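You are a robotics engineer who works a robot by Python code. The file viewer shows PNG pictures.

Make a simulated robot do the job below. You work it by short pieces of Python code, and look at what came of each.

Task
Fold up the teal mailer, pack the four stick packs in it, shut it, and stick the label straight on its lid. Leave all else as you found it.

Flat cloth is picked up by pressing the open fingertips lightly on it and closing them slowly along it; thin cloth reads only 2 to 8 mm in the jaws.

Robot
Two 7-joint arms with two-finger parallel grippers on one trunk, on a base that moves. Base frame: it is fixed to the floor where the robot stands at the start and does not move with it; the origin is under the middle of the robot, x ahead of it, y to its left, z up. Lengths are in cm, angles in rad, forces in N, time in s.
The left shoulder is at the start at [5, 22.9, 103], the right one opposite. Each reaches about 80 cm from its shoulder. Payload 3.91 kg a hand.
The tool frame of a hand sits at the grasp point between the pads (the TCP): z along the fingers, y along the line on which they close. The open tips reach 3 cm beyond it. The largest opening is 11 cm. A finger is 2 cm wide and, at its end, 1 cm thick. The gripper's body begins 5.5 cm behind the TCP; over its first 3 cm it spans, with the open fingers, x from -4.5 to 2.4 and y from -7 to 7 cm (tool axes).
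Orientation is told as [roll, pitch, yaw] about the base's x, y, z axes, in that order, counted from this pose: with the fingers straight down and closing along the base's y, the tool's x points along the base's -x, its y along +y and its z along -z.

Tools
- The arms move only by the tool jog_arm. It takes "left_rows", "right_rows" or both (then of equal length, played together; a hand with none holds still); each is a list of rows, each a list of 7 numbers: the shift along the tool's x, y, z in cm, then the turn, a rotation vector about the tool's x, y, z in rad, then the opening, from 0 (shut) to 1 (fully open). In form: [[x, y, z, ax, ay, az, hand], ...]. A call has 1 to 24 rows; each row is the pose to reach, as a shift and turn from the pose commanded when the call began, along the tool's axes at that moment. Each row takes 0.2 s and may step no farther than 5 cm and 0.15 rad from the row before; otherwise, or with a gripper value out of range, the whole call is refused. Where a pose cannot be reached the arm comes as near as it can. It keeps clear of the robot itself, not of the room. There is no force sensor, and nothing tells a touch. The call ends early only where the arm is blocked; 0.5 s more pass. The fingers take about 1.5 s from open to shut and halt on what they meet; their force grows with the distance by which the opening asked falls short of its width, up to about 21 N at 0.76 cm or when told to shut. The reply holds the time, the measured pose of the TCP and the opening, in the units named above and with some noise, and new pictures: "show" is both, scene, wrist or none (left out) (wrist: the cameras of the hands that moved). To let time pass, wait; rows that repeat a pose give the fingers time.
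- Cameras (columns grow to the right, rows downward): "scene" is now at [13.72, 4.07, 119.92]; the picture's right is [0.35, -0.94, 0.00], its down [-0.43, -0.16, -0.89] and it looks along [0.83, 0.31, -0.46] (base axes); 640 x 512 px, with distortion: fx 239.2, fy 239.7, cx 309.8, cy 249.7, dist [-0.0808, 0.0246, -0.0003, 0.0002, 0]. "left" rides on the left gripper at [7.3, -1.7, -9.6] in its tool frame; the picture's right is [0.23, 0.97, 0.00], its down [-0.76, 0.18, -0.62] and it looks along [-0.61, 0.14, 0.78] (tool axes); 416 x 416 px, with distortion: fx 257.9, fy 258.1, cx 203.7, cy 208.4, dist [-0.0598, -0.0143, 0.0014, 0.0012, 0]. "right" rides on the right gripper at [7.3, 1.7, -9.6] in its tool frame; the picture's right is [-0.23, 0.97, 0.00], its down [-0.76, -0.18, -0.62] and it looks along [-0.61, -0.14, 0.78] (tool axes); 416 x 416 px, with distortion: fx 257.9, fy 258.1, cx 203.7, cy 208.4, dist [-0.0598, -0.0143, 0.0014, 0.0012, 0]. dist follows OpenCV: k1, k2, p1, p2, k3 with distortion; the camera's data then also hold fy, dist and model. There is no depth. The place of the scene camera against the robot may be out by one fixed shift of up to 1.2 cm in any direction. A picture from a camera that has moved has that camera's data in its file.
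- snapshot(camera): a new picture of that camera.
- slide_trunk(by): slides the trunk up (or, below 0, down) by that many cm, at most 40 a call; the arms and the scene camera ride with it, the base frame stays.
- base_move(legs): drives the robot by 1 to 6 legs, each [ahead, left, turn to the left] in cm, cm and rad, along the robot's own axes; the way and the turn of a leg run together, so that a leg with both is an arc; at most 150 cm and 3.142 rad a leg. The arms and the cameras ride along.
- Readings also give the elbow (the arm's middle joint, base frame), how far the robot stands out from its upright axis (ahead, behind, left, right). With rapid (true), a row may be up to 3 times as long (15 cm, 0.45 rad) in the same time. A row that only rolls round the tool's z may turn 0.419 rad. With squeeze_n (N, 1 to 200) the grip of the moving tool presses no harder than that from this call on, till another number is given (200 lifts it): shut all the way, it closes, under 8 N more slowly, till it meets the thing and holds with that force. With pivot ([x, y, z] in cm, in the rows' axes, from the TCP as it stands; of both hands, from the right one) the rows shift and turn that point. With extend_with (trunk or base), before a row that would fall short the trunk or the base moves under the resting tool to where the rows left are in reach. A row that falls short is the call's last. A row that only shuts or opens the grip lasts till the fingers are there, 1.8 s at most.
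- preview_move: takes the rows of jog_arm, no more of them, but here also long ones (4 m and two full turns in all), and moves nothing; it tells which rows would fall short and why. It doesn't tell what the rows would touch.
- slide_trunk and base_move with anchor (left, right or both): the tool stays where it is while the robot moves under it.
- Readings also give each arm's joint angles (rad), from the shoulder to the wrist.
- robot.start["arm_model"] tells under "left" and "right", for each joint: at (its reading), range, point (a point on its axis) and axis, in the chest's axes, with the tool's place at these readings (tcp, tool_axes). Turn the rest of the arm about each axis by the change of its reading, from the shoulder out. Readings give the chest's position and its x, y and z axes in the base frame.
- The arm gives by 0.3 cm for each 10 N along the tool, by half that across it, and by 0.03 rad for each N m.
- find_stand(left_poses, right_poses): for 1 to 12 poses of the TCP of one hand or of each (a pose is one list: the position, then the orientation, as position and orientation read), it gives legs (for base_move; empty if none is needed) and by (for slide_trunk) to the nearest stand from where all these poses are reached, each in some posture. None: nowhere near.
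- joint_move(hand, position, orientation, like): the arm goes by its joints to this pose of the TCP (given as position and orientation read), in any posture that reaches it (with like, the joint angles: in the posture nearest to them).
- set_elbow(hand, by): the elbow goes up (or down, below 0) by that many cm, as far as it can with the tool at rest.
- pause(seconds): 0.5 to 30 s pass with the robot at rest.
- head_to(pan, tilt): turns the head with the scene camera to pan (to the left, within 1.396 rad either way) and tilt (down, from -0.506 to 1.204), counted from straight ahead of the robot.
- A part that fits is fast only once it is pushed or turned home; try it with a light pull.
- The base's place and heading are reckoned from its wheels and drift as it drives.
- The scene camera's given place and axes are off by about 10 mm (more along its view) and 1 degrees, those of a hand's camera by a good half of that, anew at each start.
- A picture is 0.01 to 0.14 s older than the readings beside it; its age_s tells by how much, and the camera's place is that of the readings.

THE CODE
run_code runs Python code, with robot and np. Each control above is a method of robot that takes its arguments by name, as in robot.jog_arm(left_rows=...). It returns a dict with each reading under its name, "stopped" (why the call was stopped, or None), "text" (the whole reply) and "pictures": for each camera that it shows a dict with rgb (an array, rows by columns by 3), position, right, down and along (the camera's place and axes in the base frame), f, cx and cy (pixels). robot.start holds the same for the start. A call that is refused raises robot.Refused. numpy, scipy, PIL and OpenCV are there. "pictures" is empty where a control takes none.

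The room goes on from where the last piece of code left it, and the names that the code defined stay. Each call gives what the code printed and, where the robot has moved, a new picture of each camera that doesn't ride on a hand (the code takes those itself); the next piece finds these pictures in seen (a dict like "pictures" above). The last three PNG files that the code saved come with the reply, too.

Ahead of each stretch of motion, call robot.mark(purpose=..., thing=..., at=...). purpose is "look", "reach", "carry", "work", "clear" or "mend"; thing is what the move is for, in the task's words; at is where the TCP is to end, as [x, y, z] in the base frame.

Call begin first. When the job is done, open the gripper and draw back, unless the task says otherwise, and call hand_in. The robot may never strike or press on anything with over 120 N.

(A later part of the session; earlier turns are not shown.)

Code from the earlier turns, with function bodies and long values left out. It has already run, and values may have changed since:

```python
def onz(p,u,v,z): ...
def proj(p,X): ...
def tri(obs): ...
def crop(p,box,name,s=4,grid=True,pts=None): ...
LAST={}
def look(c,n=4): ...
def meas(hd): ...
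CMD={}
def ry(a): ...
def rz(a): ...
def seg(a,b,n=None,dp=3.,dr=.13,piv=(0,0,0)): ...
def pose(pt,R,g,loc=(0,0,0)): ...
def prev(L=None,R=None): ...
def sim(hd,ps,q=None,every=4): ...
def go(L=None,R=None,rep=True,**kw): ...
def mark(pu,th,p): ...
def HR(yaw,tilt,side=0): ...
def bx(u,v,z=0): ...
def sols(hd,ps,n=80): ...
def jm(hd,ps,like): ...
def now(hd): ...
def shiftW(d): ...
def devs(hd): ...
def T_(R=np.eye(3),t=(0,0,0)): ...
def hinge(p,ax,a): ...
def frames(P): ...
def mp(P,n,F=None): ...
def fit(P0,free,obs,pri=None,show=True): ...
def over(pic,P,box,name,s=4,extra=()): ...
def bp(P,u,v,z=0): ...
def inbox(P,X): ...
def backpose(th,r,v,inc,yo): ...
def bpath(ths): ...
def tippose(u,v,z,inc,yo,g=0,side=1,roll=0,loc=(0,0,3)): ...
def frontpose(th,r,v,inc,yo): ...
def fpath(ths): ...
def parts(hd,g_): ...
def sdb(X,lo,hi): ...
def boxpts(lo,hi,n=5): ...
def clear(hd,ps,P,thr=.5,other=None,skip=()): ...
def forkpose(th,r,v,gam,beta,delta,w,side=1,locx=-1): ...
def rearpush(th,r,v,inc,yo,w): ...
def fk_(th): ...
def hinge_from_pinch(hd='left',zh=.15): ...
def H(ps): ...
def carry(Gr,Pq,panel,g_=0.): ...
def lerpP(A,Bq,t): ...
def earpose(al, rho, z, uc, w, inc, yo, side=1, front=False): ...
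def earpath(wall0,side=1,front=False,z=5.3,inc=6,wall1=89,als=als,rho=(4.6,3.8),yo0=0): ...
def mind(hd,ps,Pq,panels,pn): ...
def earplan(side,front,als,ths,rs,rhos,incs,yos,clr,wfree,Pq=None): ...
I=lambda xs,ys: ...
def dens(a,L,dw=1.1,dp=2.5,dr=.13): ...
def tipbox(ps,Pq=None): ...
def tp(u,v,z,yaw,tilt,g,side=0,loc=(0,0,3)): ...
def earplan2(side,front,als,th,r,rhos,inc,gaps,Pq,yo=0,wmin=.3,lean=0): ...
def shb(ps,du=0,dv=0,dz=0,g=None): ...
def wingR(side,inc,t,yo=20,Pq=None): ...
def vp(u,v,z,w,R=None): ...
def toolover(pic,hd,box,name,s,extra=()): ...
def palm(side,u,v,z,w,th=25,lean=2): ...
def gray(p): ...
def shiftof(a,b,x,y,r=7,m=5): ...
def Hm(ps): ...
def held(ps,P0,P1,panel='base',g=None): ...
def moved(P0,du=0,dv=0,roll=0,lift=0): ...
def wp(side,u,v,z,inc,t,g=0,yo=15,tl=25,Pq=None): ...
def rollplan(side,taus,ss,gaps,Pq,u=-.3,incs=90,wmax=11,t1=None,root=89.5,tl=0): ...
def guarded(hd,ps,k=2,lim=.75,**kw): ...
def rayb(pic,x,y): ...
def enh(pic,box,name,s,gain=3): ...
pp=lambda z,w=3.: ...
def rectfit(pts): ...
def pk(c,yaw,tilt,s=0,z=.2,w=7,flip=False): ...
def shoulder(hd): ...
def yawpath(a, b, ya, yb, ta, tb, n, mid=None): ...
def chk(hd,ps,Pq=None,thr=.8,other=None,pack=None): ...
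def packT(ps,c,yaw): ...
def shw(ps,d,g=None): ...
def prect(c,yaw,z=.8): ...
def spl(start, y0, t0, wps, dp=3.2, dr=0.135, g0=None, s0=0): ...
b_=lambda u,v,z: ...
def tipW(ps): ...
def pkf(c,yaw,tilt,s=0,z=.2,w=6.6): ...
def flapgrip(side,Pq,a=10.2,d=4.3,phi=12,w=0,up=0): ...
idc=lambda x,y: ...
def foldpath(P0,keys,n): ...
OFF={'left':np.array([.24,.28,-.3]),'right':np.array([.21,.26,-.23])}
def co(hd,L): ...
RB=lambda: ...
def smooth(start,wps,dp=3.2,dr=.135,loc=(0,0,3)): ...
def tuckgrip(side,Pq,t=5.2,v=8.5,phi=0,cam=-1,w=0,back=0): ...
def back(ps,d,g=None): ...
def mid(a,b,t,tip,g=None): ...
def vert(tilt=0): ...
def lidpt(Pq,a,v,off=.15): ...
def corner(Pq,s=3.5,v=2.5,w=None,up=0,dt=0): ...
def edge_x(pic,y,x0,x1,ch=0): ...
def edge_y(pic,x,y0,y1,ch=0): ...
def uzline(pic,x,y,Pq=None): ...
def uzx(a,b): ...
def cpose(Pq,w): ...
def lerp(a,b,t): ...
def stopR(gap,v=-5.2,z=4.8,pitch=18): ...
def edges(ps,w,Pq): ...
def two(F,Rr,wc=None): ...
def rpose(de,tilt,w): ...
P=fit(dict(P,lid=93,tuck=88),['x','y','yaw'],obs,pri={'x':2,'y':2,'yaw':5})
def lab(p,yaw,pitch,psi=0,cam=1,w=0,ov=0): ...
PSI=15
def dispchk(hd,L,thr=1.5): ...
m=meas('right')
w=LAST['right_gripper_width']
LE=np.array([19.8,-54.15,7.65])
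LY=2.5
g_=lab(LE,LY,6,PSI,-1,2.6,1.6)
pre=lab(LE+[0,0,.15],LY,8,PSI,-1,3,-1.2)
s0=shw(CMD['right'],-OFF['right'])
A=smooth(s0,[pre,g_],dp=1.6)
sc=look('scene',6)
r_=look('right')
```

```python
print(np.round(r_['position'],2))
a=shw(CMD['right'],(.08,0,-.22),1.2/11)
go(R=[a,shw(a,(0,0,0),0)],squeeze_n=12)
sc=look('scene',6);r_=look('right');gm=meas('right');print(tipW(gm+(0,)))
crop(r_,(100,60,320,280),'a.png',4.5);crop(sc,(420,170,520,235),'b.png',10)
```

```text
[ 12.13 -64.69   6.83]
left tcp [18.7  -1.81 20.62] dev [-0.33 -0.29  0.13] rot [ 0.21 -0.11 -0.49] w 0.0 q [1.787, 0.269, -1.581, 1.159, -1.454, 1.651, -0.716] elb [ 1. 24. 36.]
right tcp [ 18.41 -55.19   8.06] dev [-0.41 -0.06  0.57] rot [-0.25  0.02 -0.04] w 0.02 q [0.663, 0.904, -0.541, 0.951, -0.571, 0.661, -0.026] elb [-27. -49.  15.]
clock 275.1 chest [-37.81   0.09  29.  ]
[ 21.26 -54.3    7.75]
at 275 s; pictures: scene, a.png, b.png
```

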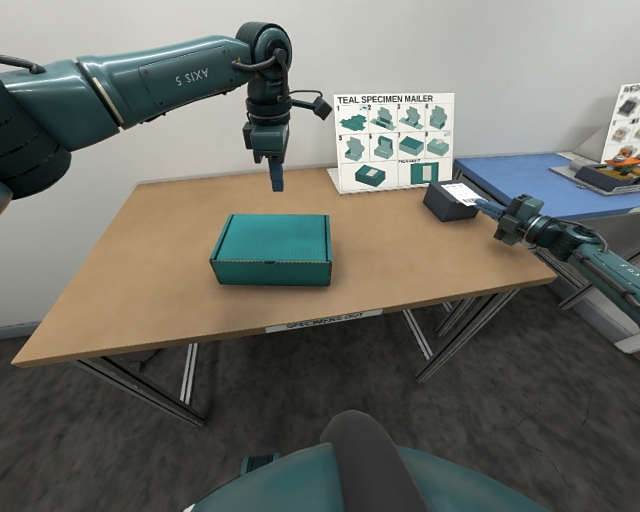

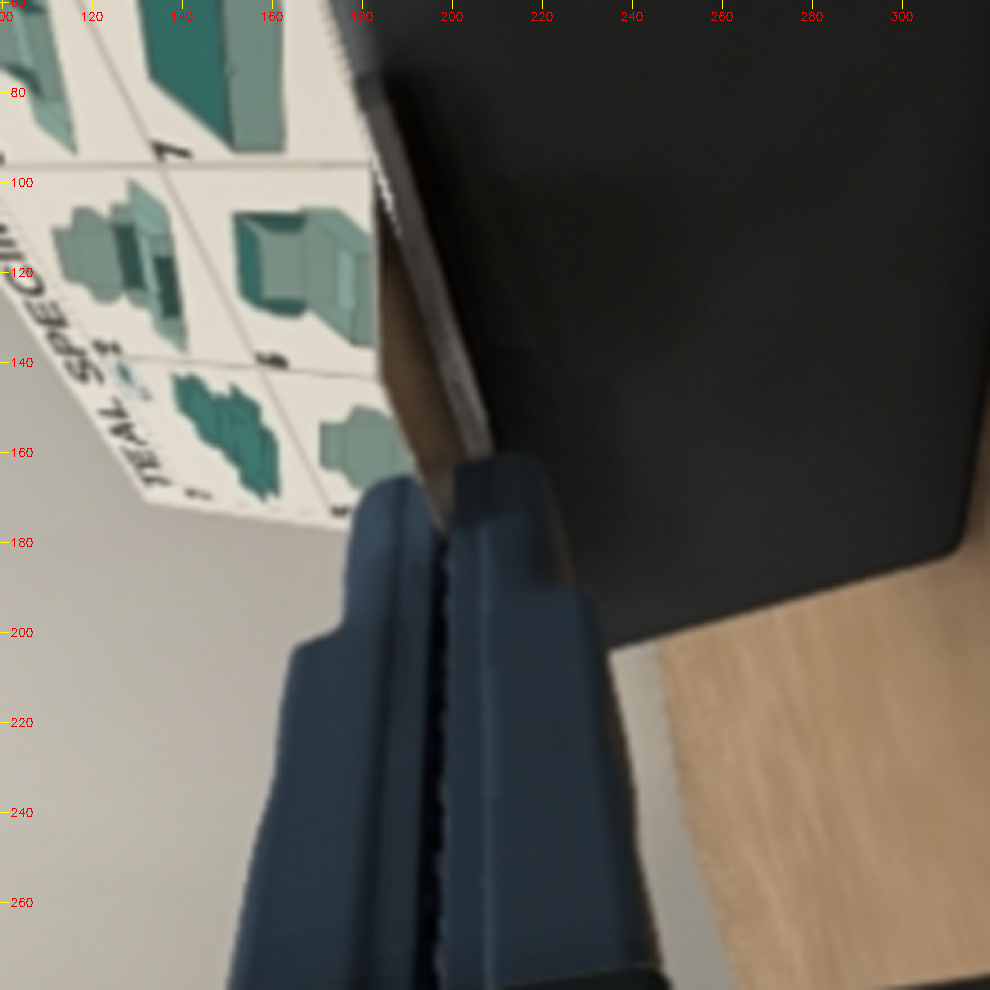

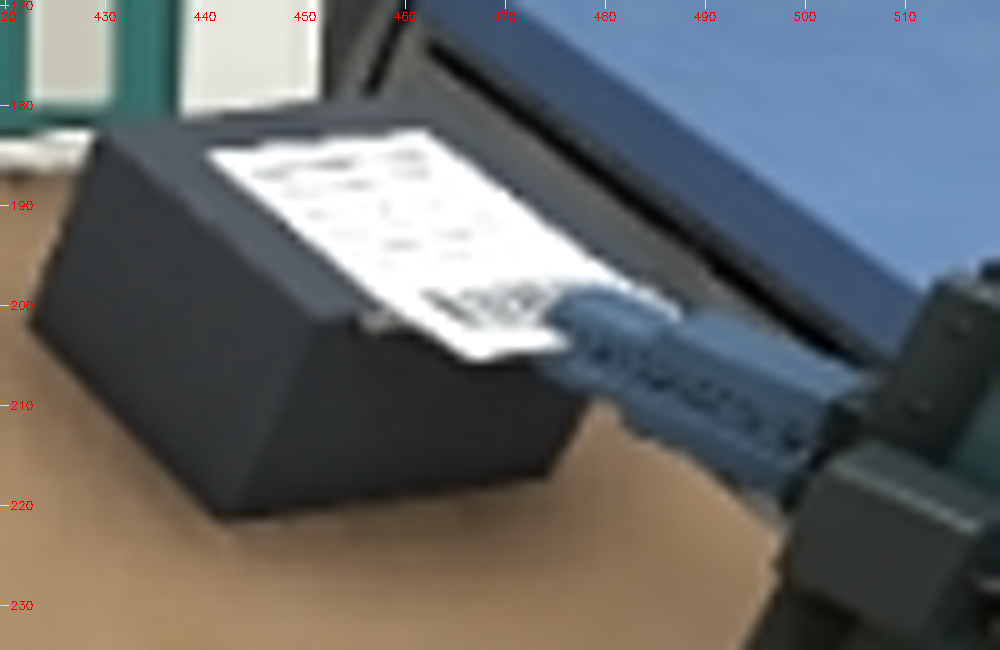

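```python
e1=rz(LY)[:,0];s0=CMD['right']
mark('carry','label',s0[0]-e1*10+[0,0,4])
go(R=[shw(s0,-e1*.2+[0,0,.6]),shw(s0,-e1*.6+[0,0,1.3])])
sc=look('scene',6);r_=look('right')
crop(r_,(60,0,340,280),'a.png',3.5);crop(sc,(420,170,520,235),'b.png',10)
```

```text
left tcp [18.7  -1.83 20.62] dev [-0.33 -0.31  0.13] rot [ 0.21 -0.11 -0.49] w 0.0 q [1.787, 0.269, -1.581, 1.159, -1.454, 1.651, -0.716] elb [ 1. 24. 36.]
right tcp [ 17.8  -55.26   9.03] dev [-0.43 -0.1   0.24] rot [-0.31  0.42 -0.03] w 0.02 q [0.646, 0.946, -0.546, 1.016, -0.569, 0.634, 0.012] elb [-28. -50.  15.]
clock 275.8 chest [-37.8    0.07  29.  ]
at 276 s; pictures: scene, a.png, b.png
```

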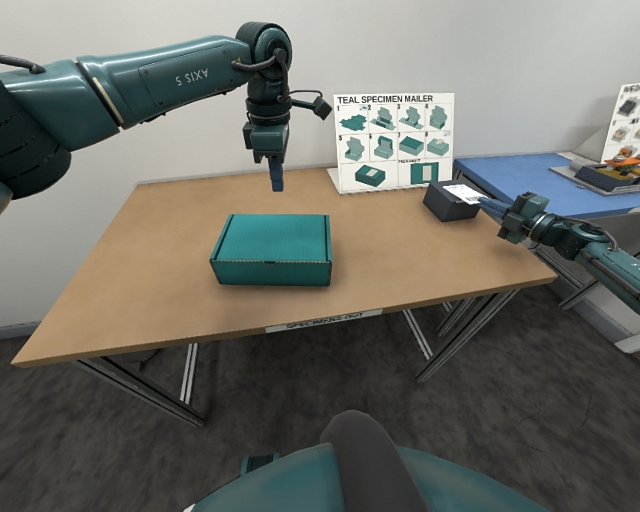

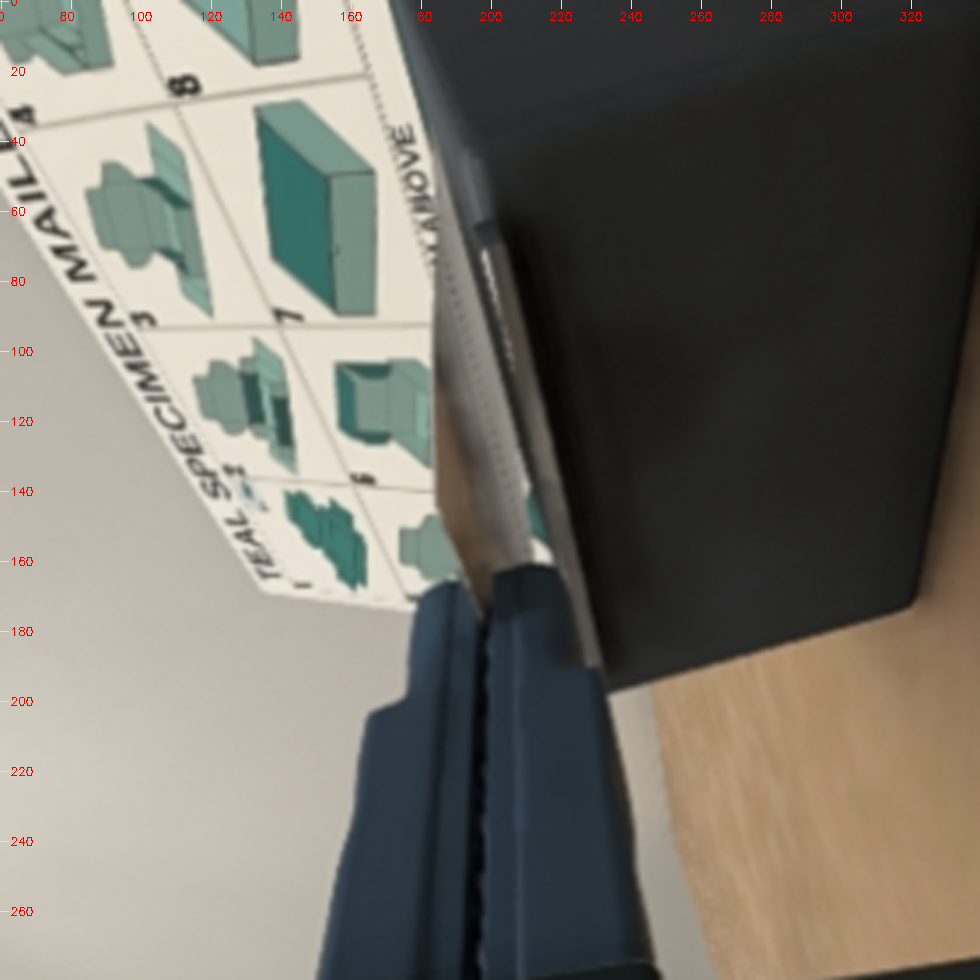

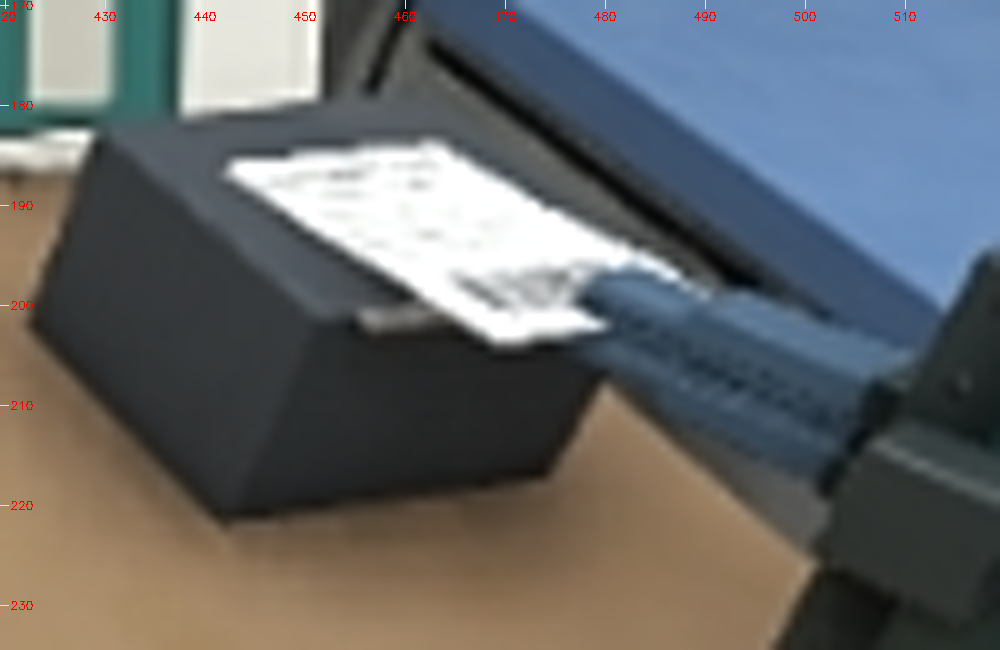

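```python
s0=CMD['right'];OFF['right']=np.array([.25,.1,-.25])
hv=shw(lab(b_(-5.7,-2.05,12.6),P['yaw'],7,PSI,-1,0,1.5),OFF['right'])
A=smooth(s0,[shw(s0,-e1*2+[0,.5,2.2]),mid(s0,hv,.45,(14.5,-36,13.5),0),mid(s0,hv,.85,(12.8,-13,13.4),0),hv],dp=3.4)
print(len(A));chk('right',A,P,1.5,other=[CMD['left']]);sim('right',A);prev(R=A)
mark('carry','label',hv[0]);go(R=A)
l=look('left');sc=look('scene',6);r_=look('right')
crop(l,(100,0,416,300),'a.png',3.2);crop(sc,(200,170,380,310),'b.png',6);crop(r_,(60,0,400,300),'c.png',3)
```

```text
17
0 err 0.000 [ 0.57  1.04 -0.52  1.18 -0.54  0.57  0.06] elb [-30. -51.  16.] wr [ -2. -60.  13.]
4 err 0.000 [ 0.44  1.25 -0.67  1.83 -0.5  -0.06  0.2 ] elb [-35. -53.  20.] wr [ -6. -46.  16.]
8 err 0.000 [ 0.72  1.11 -1.06  2.15 -0.31 -0.63 -0.05] elb [-30. -52.  18.] wr [ -8. -32.  16.]
12 err 0.000 [ 0.76  0.68 -1.19  2.2  -0.37 -1.11 -0.25] elb [-22. -44.  11.] wr [ -9. -17.  16.]
16 err 0.000 [ 0.76  0.2  -1.32  1.97 -0.55 -1.36 -0.31] elb [-16. -31.   7.] wr [-9. -3. 15.]
every row is in reach
left tcp [18.72 -1.85 20.61] dev [-0.31 -0.33  0.12] rot [ 0.21 -0.11 -0.49] w 0.0 q [1.789, 0.267, -1.58, 1.157, -1.452, 1.655, -0.716] elb [ 1. 24. 36.]
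right tcp [ 9.69 -1.49 12.76] dev [-0.04 -0.04  0.24] rot [-0.2  -0.09 -0.26] w 0.02 q [0.726, 0.188, -1.293, 1.972, -0.565, -1.354, -0.347] elb [-16. -30.   6.]
clock 279.7 chest [-37.69  -0.02  28.79]
at 280 s; pictures: scene, a.png, b.png, c.png
```

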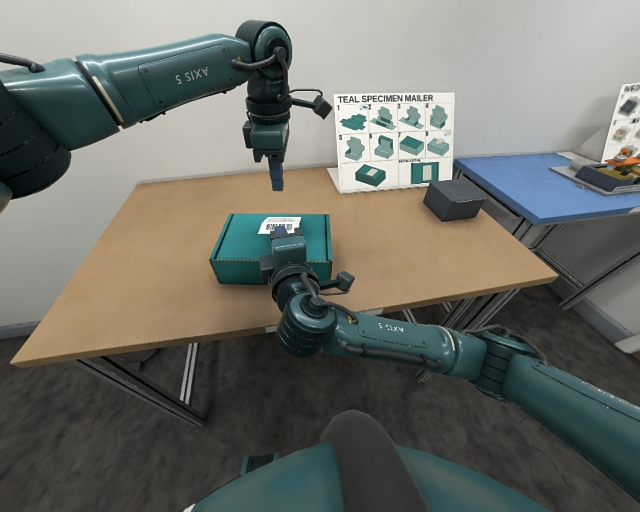

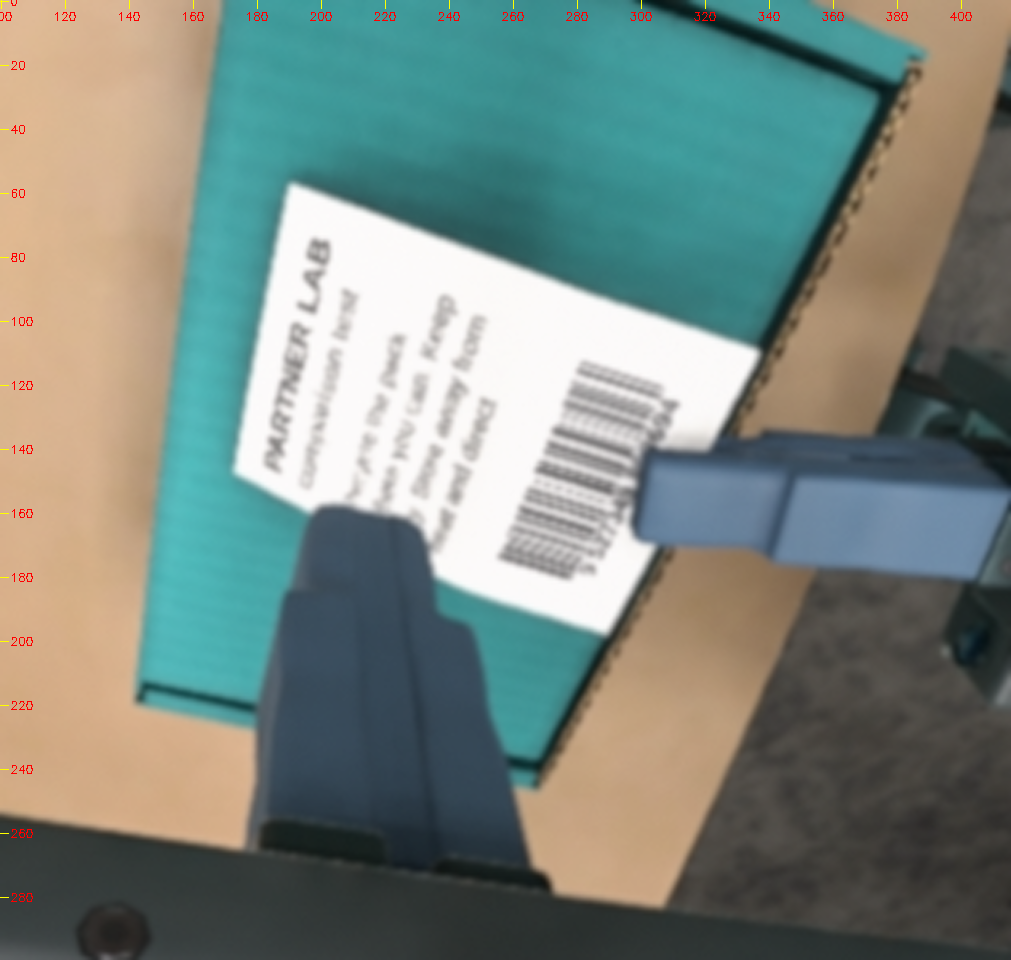

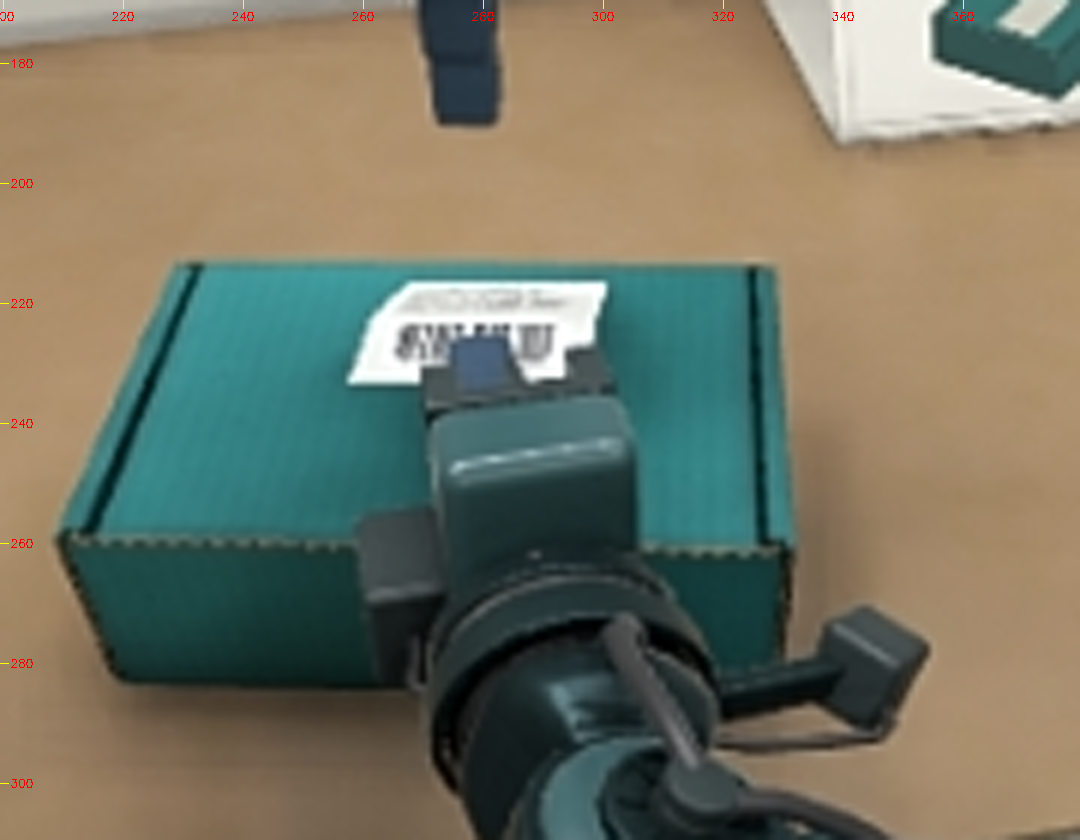

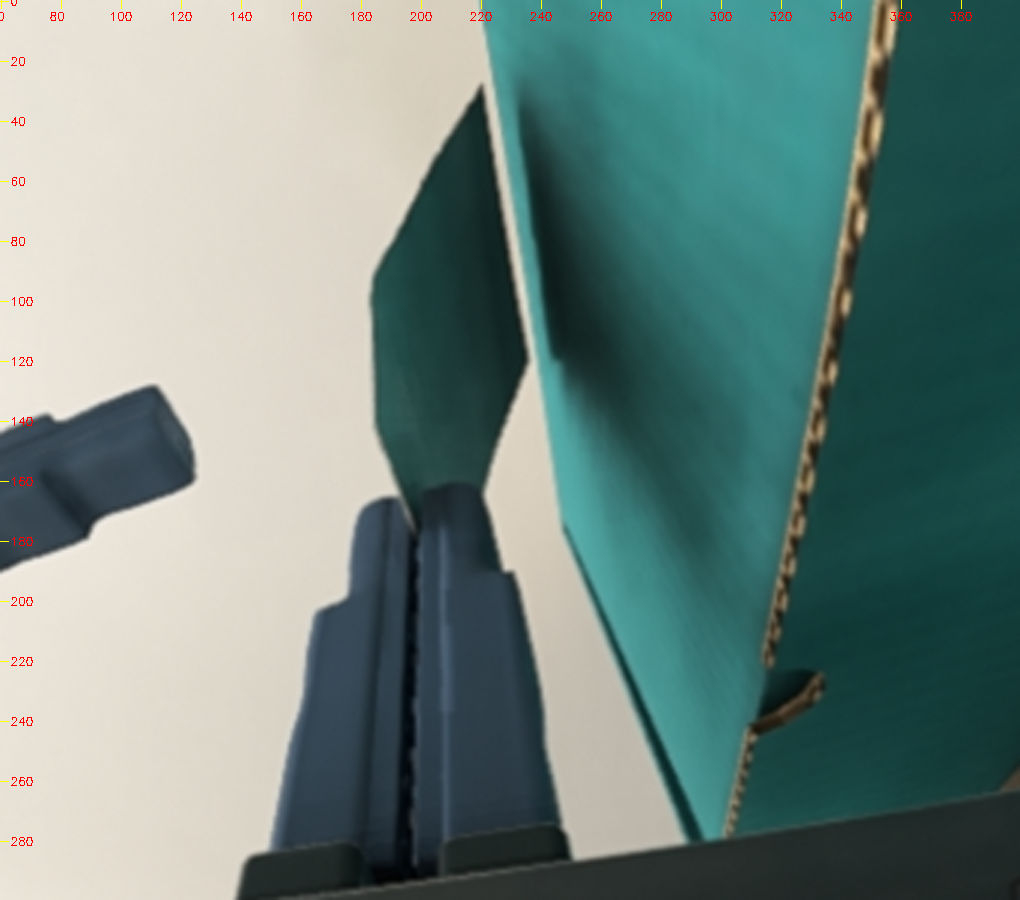

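```python
obs=[(sc,idc,{'fwL':(211,259.5),'fwR':(330.2,261.8),'cfL':(219.5,283.5),'bwL':(230,213.5),'bwR':(327.3,214.3)}),(l,idc,{'fwR':(385,21),'fwL':(268,243),'bwL':(143.5,217),'notch':(315,158)})]
del obs[1][2]['notch']
P=fit(P,['x','y','yaw'],obs,pri={'x':2,'y':2,'yaw':5});PF=dict(P)
ang2=lambda d:np.degrees(np.arctan2(d[1],d[0]))
bx={n:inbox(P,onz(l,x,y,z)) for n,x,y,z in(('wallFR',389.5,17,7.95),('wallFL',268,246,7.95),('wallBL',142,219.5,7.95),('lidFR',374.5,30,7.6),('lidFL',265.5,238,7.6),('lidBL',145.5,212.5,7.95))}
print({k:v.round(2).tolist() for k,v in bx.items()},ang2(bx['wallFL']-bx['wallFR']))
h1,h2=[inbox(P,onz(l,edge_x(l,y,135,180),y,7.95)) for y in(8,200)];print('hinge',h1.round(2),h2.round(2),ang2(h2-h1))
LC={}
for nm,o in(('FL',[(l,172,147.5),(r_,235.7,120),(sc,267.3,216.3)]),('FR',[(l,190,56),(r_,220.5,27.5),(sc,301,216.5)]),('NR',[(l,338,109),(r_,185,142)]),('NL',[(l,290,198.5),(sc,257.3,233.3)])):
    X,e=tri(o);LC[nm]=inbox(P,X);print(nm,LC[nm].round(2),e)
print('far',ang2(LC['FL']-LC['FR']),'near',ang2(LC['NL']-LC['NR']),'left',ang2(LC['FL']-LC['NL']),'right',ang2(LC['FR']-LC['NR']))
for z,pts in((LC['FL'][2]+.2,[(172,147.5),(190,56)]),(12.8,[(290,198.5),(338,109)])):
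    a,b=[inbox(P,onz(l,x,y,z)) for x,y in pts];print(a.round(2),b.round(2),ang2(a-b),np.linalg.norm(a-b))
print(tipbox(meas('right')+(0,)))
```

```text
{'x': '16.92±0.14', 'y': '-0.06±0.09', 'yaw': '-11.11±0.45'}
res [-1.1  0.6 -0.3 -0.5  0.1 -0.1  0.2 -1.  -0.5 -1.5  1.6 -0.3  1.2  0.3 -1.8 -0.4]
{'wallFR': [-7.85, -12.03, 7.75], 'wallFL': [-7.73, 12.13, 7.75], 'wallBL': [7.71, 12.14, 7.75], 'lidFR': [-7.36, -10.87, 7.4], 'lidFL': [-7.11, 11.26, 7.4], 'lidBL': [7.39, 10.97, 7.75]} 89.71391174973816
hinge [ 7.64 -8.34  7.75] [7.77 9.26 7.75] 89.57539411217608
FL [5.61 2.21 8.16] [[-0.3, 0.6], [-0.6, -0.4], [0.0, 0.4]]
FR [ 5.44 -5.57  8.2 ] [[-0.3, 1.0], [-2.2, -2.7], [-0.5, 0.6]]
NR [-5.27 -5.49 12.  ] [[-0.1, -0.2], [0.0, 0.3]]
NL [-5.12  2.14 12.19] [[0.2, -0.4], [-0.2, -0.1]]
far 88.76066419217607 near 88.88805899219516 left 0.3917370079517951 right -0.4237969487827772
[5.59 2.14 8.16] [ 5.43 -5.64  8.16] 88.83491763846692 7.779683328125488
[-4.92  1.93 12.6 ] [-4.98 -5.59 12.6 ] 89.56480842704502 7.5216393400075745
[-3.94 -2.03 12.21]
at 280 s; pictures: none, as the robot has not moved
```

```python
m=meas('right');OFF['right']=CMD['right'][0]-m[0];y0=hv_yaw=P['yaw']
Rc0=CMD['right'][1];t0=tipW(CMD['right']);tb=tipbox(m+(0,))
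def rlab(u,v,z,dpitch,w=0,dyaw=.4):
    Rr=RB()@rz(dyaw)@ry(dpitch)@RB().T@Rc0
    return pose(t0+RB()@(np.array([u,v,z])-tb),Rr,w/11,(0,0,3))
R=[rlab(-3.82,-2.22,11.95,.3),rlab(-3.8,-2.25,11.65,.6),rlab(-4.07,-2.25,10.8,2),rlab(-4.32,-2.25,9.85,4.5),rlab(-4.45,-2.25,8.95,7)]
print(clear('right',shw(R[-1],-OFF['right']),dict(P,lid=93.5),1.0))
OFF['left']=np.array([.3,.3,-.13])
def lp(u,v,z,tilt=2,w=0): return shw(pose(b_(u,v,z+.2),vert(tilt),w/11,(0,0,3)),OFF['left'])
L=seg(CMD['left'],lp(3.9,-1.95,10.2),5);sim('left',L)
mark('carry','label',R[-1][0]);go(L=L,R=R)
l=look('left');sc=look('scene',6);r_=look('right')
crop(l,(100,0,416,300),'a.png',3.2);crop(sc,(200,170,380,310),'b.png',6);crop(r_,(60,0,400,300),'c.png',3)
```

```text
fing+/front 0.5, tip+/lid 0.5, fing+/lid 0.8, fing+/tuck 0.9
0 err 0.000 [ 1.76  0.27 -1.59  1.14 -1.46  1.64 -0.73] elb [ 1. 23. 35.] wr [18. -1. 38.]
4 err 0.000 [ 1.66  0.22 -1.62  1.05 -1.5   1.56 -0.77] elb [ 2. 22. 32.] wr [20. -2. 32.]
left tcp [20.38 -2.65 13.29] dev [-0.19 -0.25  0.02] rot [ 0.19 -0.22 -0.28] w 0.0 q [1.663, 0.216, -1.627, 1.059, -1.501, 1.56, -0.77] elb [ 2. 22. 32.]
right tcp [ 9.1  -1.54  9.76] dev [-0.15  0.05  0.15] rot [-0.24  0.02 -0.05] w 0.02 q [0.696, 0.204, -1.285, 1.977, -0.466, -1.363, -0.344] elb [-17. -31.   6.]
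clock 281.2 chest [-37.6    0.23  28.89]
at 281 s; pictures: scene, a.png, b.png, c.png
```

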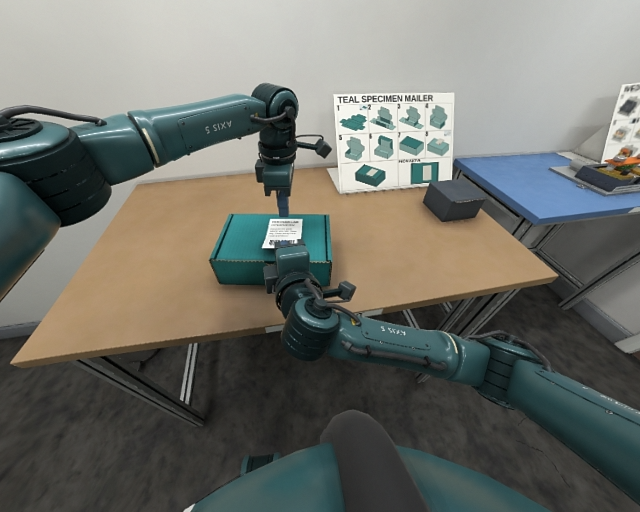

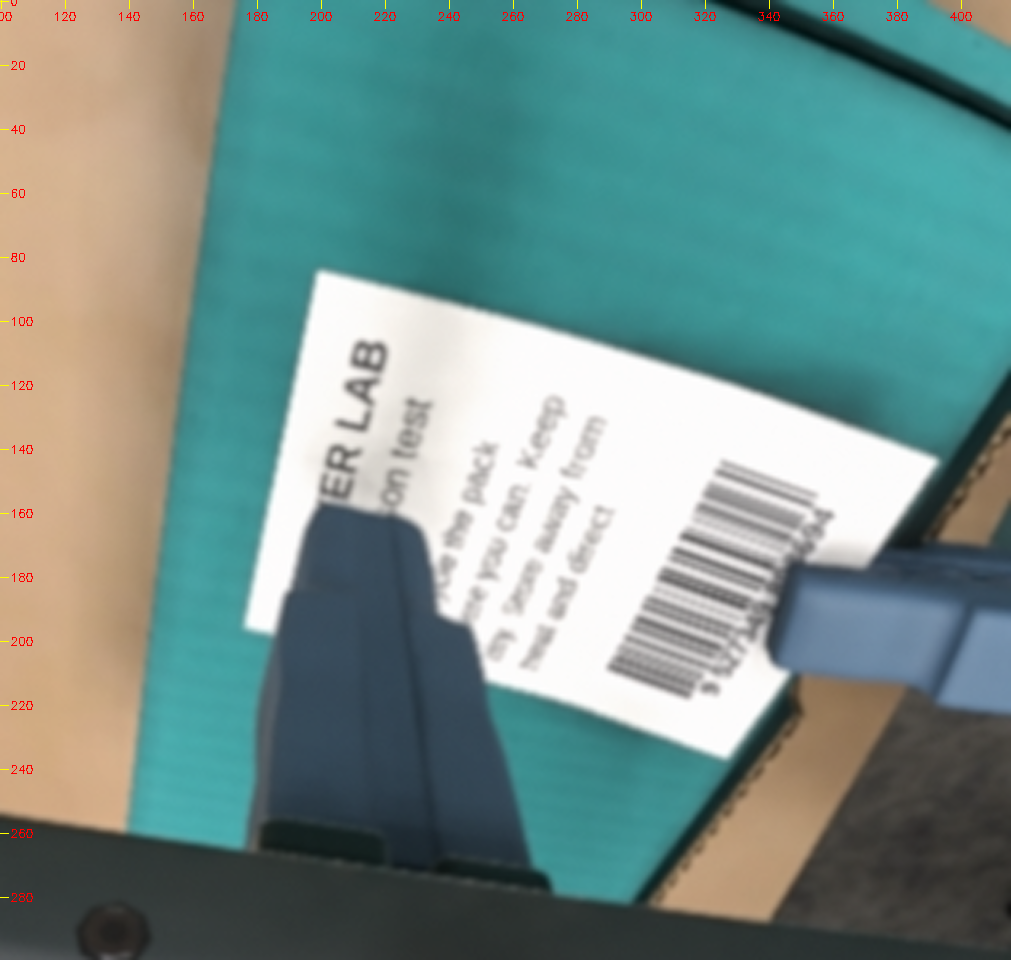

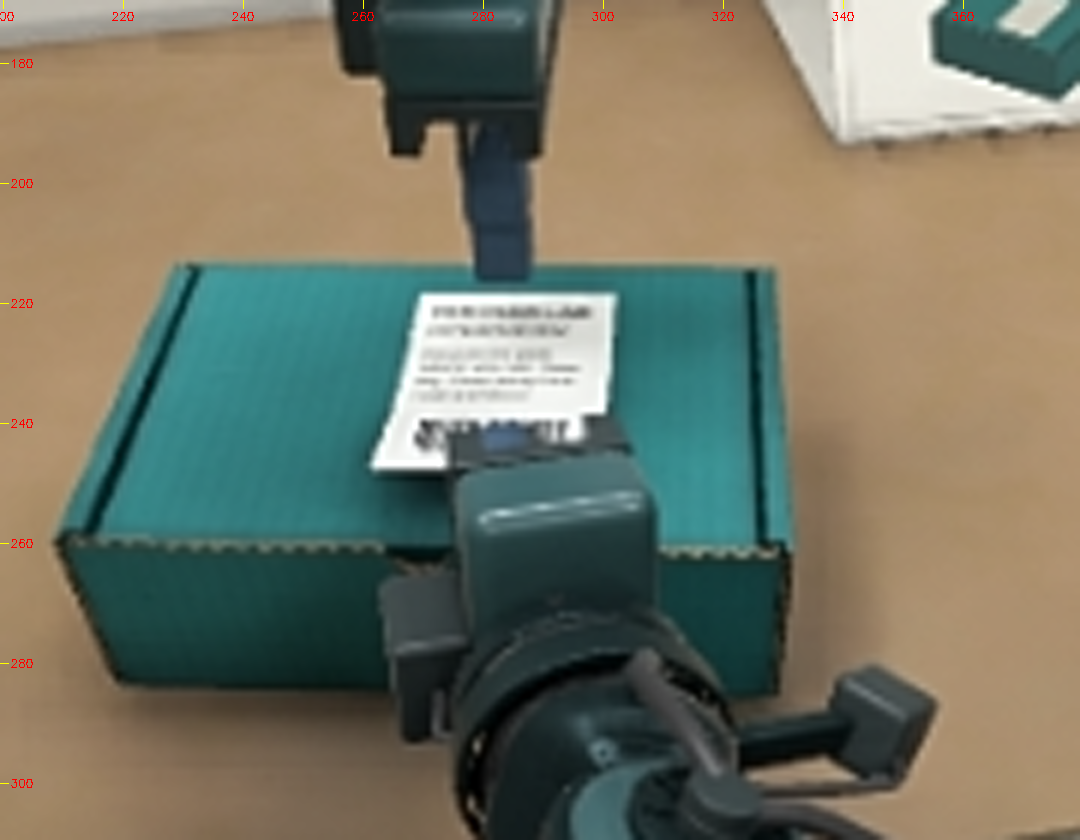

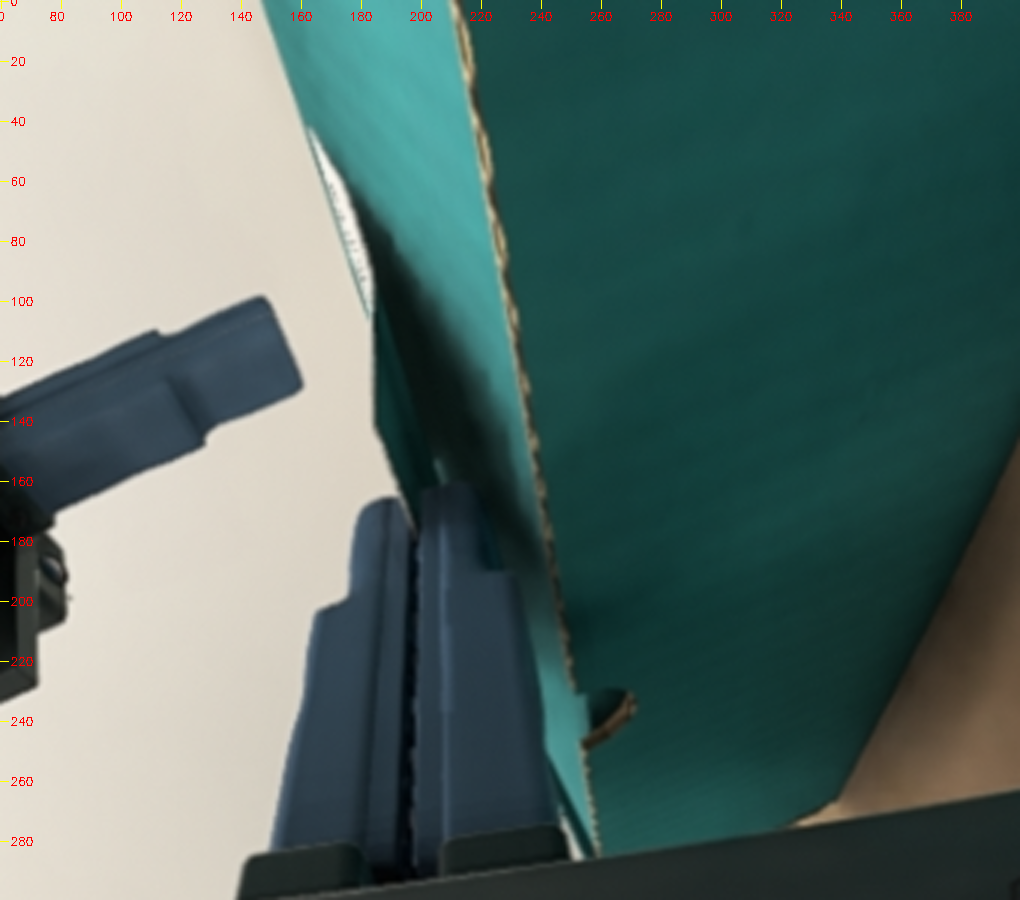

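```python
def lineW(pic,pts,z): 
    X=np.array([inbox(P,onz(pic,x,y,z)) for x,y in pts]);return X
hs=lineW(l,[(edge_x(l,y,125,185),y) for y in(20,80,140,200,250)],7.95);fe=lineW(l,[(edge_x(l,y,int(199-(y-84)*.2)-6,int(199-(y-84)*.2)+6),y) for y in(92,115,140,165,188)],7.9)
print('hinge',hs[:,:2].round(2).tolist(),np.degrees(np.polyfit(hs[:,1],hs[:,0],1)[0]))
print('far',fe[:,:2].round(2).tolist(),np.degrees(np.polyfit(fe[:,1],fe[:,0],1)[0]))
print(lineW(l,[(199,83.5),(176,196)],7.9).round(2),lineW(l,[(393.5,143),(327,237)],9.55).round(2),lineW(l,[(322,0),(415,40)],7.75).round(2))
print(tipbox(meas('left')+(0,)),tipbox(meas('right')+(0,)))
```

```text
hinge [[7.77, -8.44], [7.78, -5.64], [7.84, -2.12], [7.87, 2.56], [7.91, 7.98]] 0.5103222600946156
far [[5.81, -5.44], [5.81, -4.14], [5.82, -2.58], [5.83, -0.81], [5.84, 1.03]] 0.27879049730317285
[[ 5.8  -5.89  7.7 ]
 [ 5.81  1.72  7.7 ]] [[-5.15 -5.94  9.35]
 [-5.12  1.42  9.35]] [[  1.05 -10.98   7.55]
 [ -4.4  -10.94   7.55]]
[ 4.01 -1.86 10.09] [-4.58 -2.17  8.86]
at 281 s; pictures: none, as the robot has not moved
```

```python
OFF['left']=np.array([.2,.2,-.05])
mark('work','label',lp(4.6,-2.08,7.4,0)[0])
go(L=[lp(4.5,-2.08,8.6,.5),lp(4.6,-2.08,7.9,0),lp(4.6,-2.08,7.4,0)])
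print(tipbox(meas('left')+(0,)),tipbox(CMD['left']))
l=look('left');r_=look('right')
crop(l,(100,0,416,300),'a.png',3.2);crop(r_,(60,0,400,300),'c.png',3)
```

```text
left tcp [21.01 -3.06 10.93] dev [-0.22 -0.28  0.38] rot [-0.09 -0.16 -0.33] w 0.0 q [1.62, 0.173, -1.637, 0.967, -1.501, 1.546, -0.82] elb [ 2. 20. 31.]
right tcp [ 9.1  -1.56  9.78] dev [-0.15  0.04  0.17] rot [-0.06 -0.03  0.  ] w 0.02 q [0.696, 0.206, -1.285, 1.976, -0.466, -1.36, -0.342] elb [-17. -31.   6.]
clock 282.3 chest [-37.64   0.23  28.9 ]
[ 4.61 -2.16  7.73] [ 4.76 -1.85  7.35]
at 282 s; pictures: scene, a.png, c.png
```

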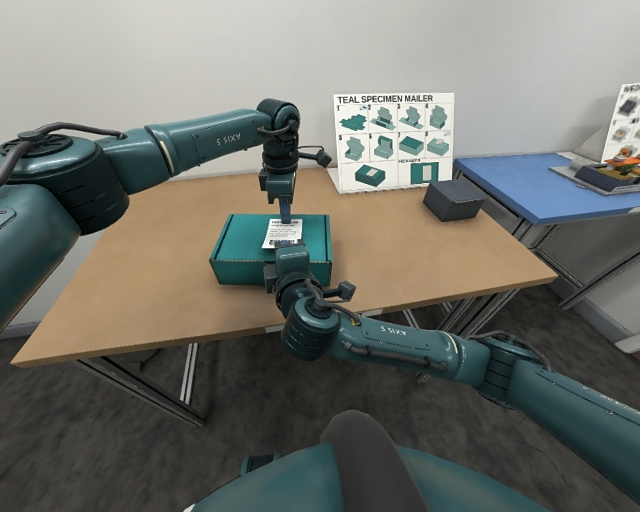

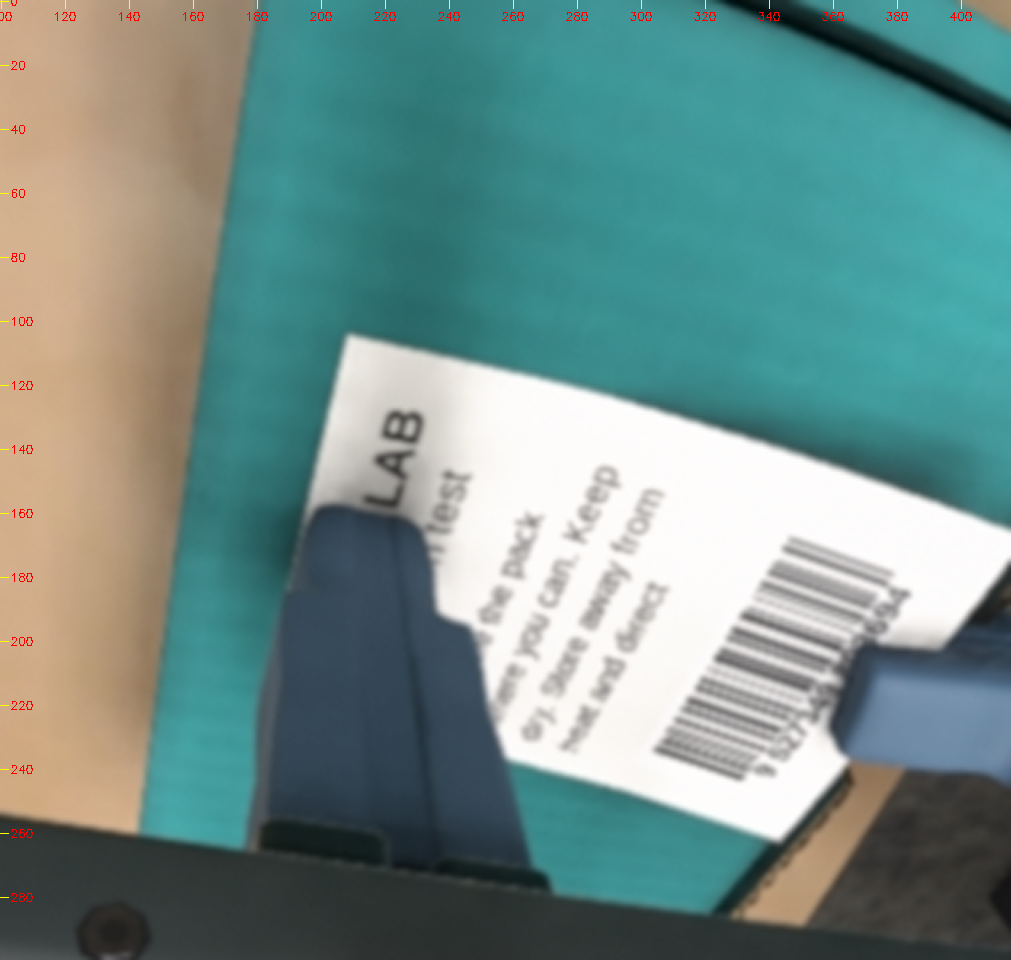

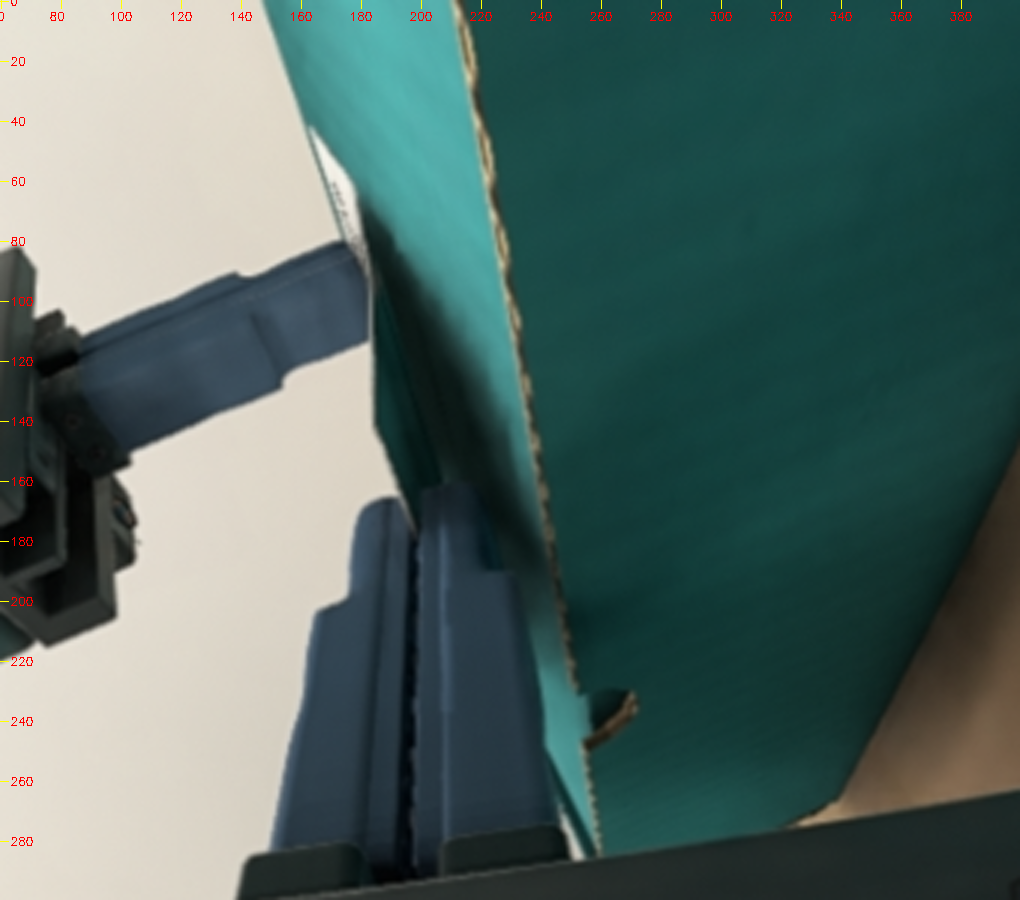

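```python
OFF['right']=np.array([.15,-.04,-.17]);s0=CMD['right']
def rs(u,v,z,pitch,psi,w=0):
    Rl=RB()@rz(psi)@ry(pitch);zz=Rl[:,0];x=-Rl[:,1];return shw(pose(b_(u,v,z+.2),np.c_[x,np.cross(zz,x),zz],w/11,(0,0,3)),OFF['right'])
o=shb(s0,0,0,.22,.7/11)
st=rs(-8.85,-2.4,5.6,24,27)
A=[o,shb(o,-.9,0,.15),shb(o,-2.2,0,.2)];A+=smooth(A[-1],[mid(A[-1],st,.6,b_(-9.6,-2.4,8.6),.4/11),mid(A[-1],st,.9,b_(-9.5,-2.4,6.6),0),st],dp=2.)
Pq=dict(P,lid=93.7)
for a in A: print(tipbox(a).round(1),clear('right',shw(a,-OFF['right']),Pq,.6,other=CMD['left']))
print(clear('left',lp(-5,-2,7.2,0),Pq,.6,other=st,skip=('lid',)),'|',clear('left',lp(-5,-4.8,7.2,0),Pq,.6,other=st,skip=('lid',)))
sim('right',A);prev(R=A)
```

```text
[-4.4 -2.2  8.9] fing+/front 0.3, tip+/lid 0.4
[-5.3 -2.2  9.1] fing+/front 0.4, tip+/lid 0.6
[-6.6 -2.2  9.1] tip+/front 0.5
[-8.3 -2.3  9. ] tip+/front 0.4
[-9.6 -2.4  8.4] 
[-9.5 -2.4  6.8] 
[-8.7 -2.4  5.4] tip+/front 0.3, tip-/front 0.1
 | 
0 err 0.000 [ 0.7   0.21 -1.28  1.98 -0.46 -1.36 -0.34] elb [-17. -31.   6.] wr [-9. -3. 14.]
4 err 0.000 [ 0.68  0.27 -1.31  2.16 -0.33 -1.43 -0.47] elb [-18. -32.   6.] wr [-13.  -5.  16.]
6 err 0.000 [ 0.7   0.33 -1.3   2.12 -0.2  -1.31 -0.5 ] elb [-18. -34.   6.] wr [-11.  -6.  15.]
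every row is in reach
at 282 s; pictures: scene
```

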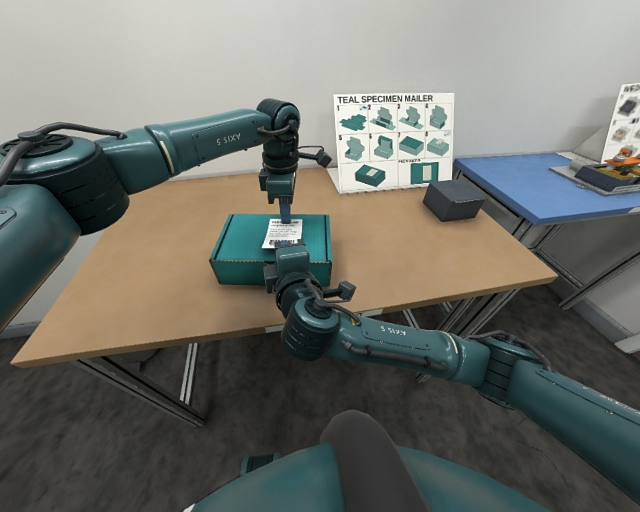

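```python
mark('clear','label',A[3][0]);go(L=[lp(4.6,-2.08,7.28,0)],R=A[:4])
print(tipbox(meas('left')+(0,)))
l=look('left');r_=look('right')
crop(l,(100,0,416,300),'a.png',3.2);crop(r_,(60,0,400,300),'c.png',3)
```

```text
left tcp [21.01 -3.05 10.92] dev [-0.22 -0.27  0.49] rot [-0.12 -0.33 -0.28] w 0.0 q [1.62, 0.173, -1.637, 0.969, -1.501, 1.545, -0.819] elb [ 2. 20. 31.]
right tcp [ 5.41 -1.05 10.13] dev [-0.07  0.06  0.1 ] rot [-0.32  0.23 -0.32] w 0.65 q [0.668, 0.218, -1.309, 2.105, -0.435, -1.447, -0.417] elb [-18. -31.   5.]
clock 283.6 chest [-37.74   0.05  28.81]
[ 4.61 -2.16  7.72]
at 284 s; pictures: scene, a.png, c.png
```

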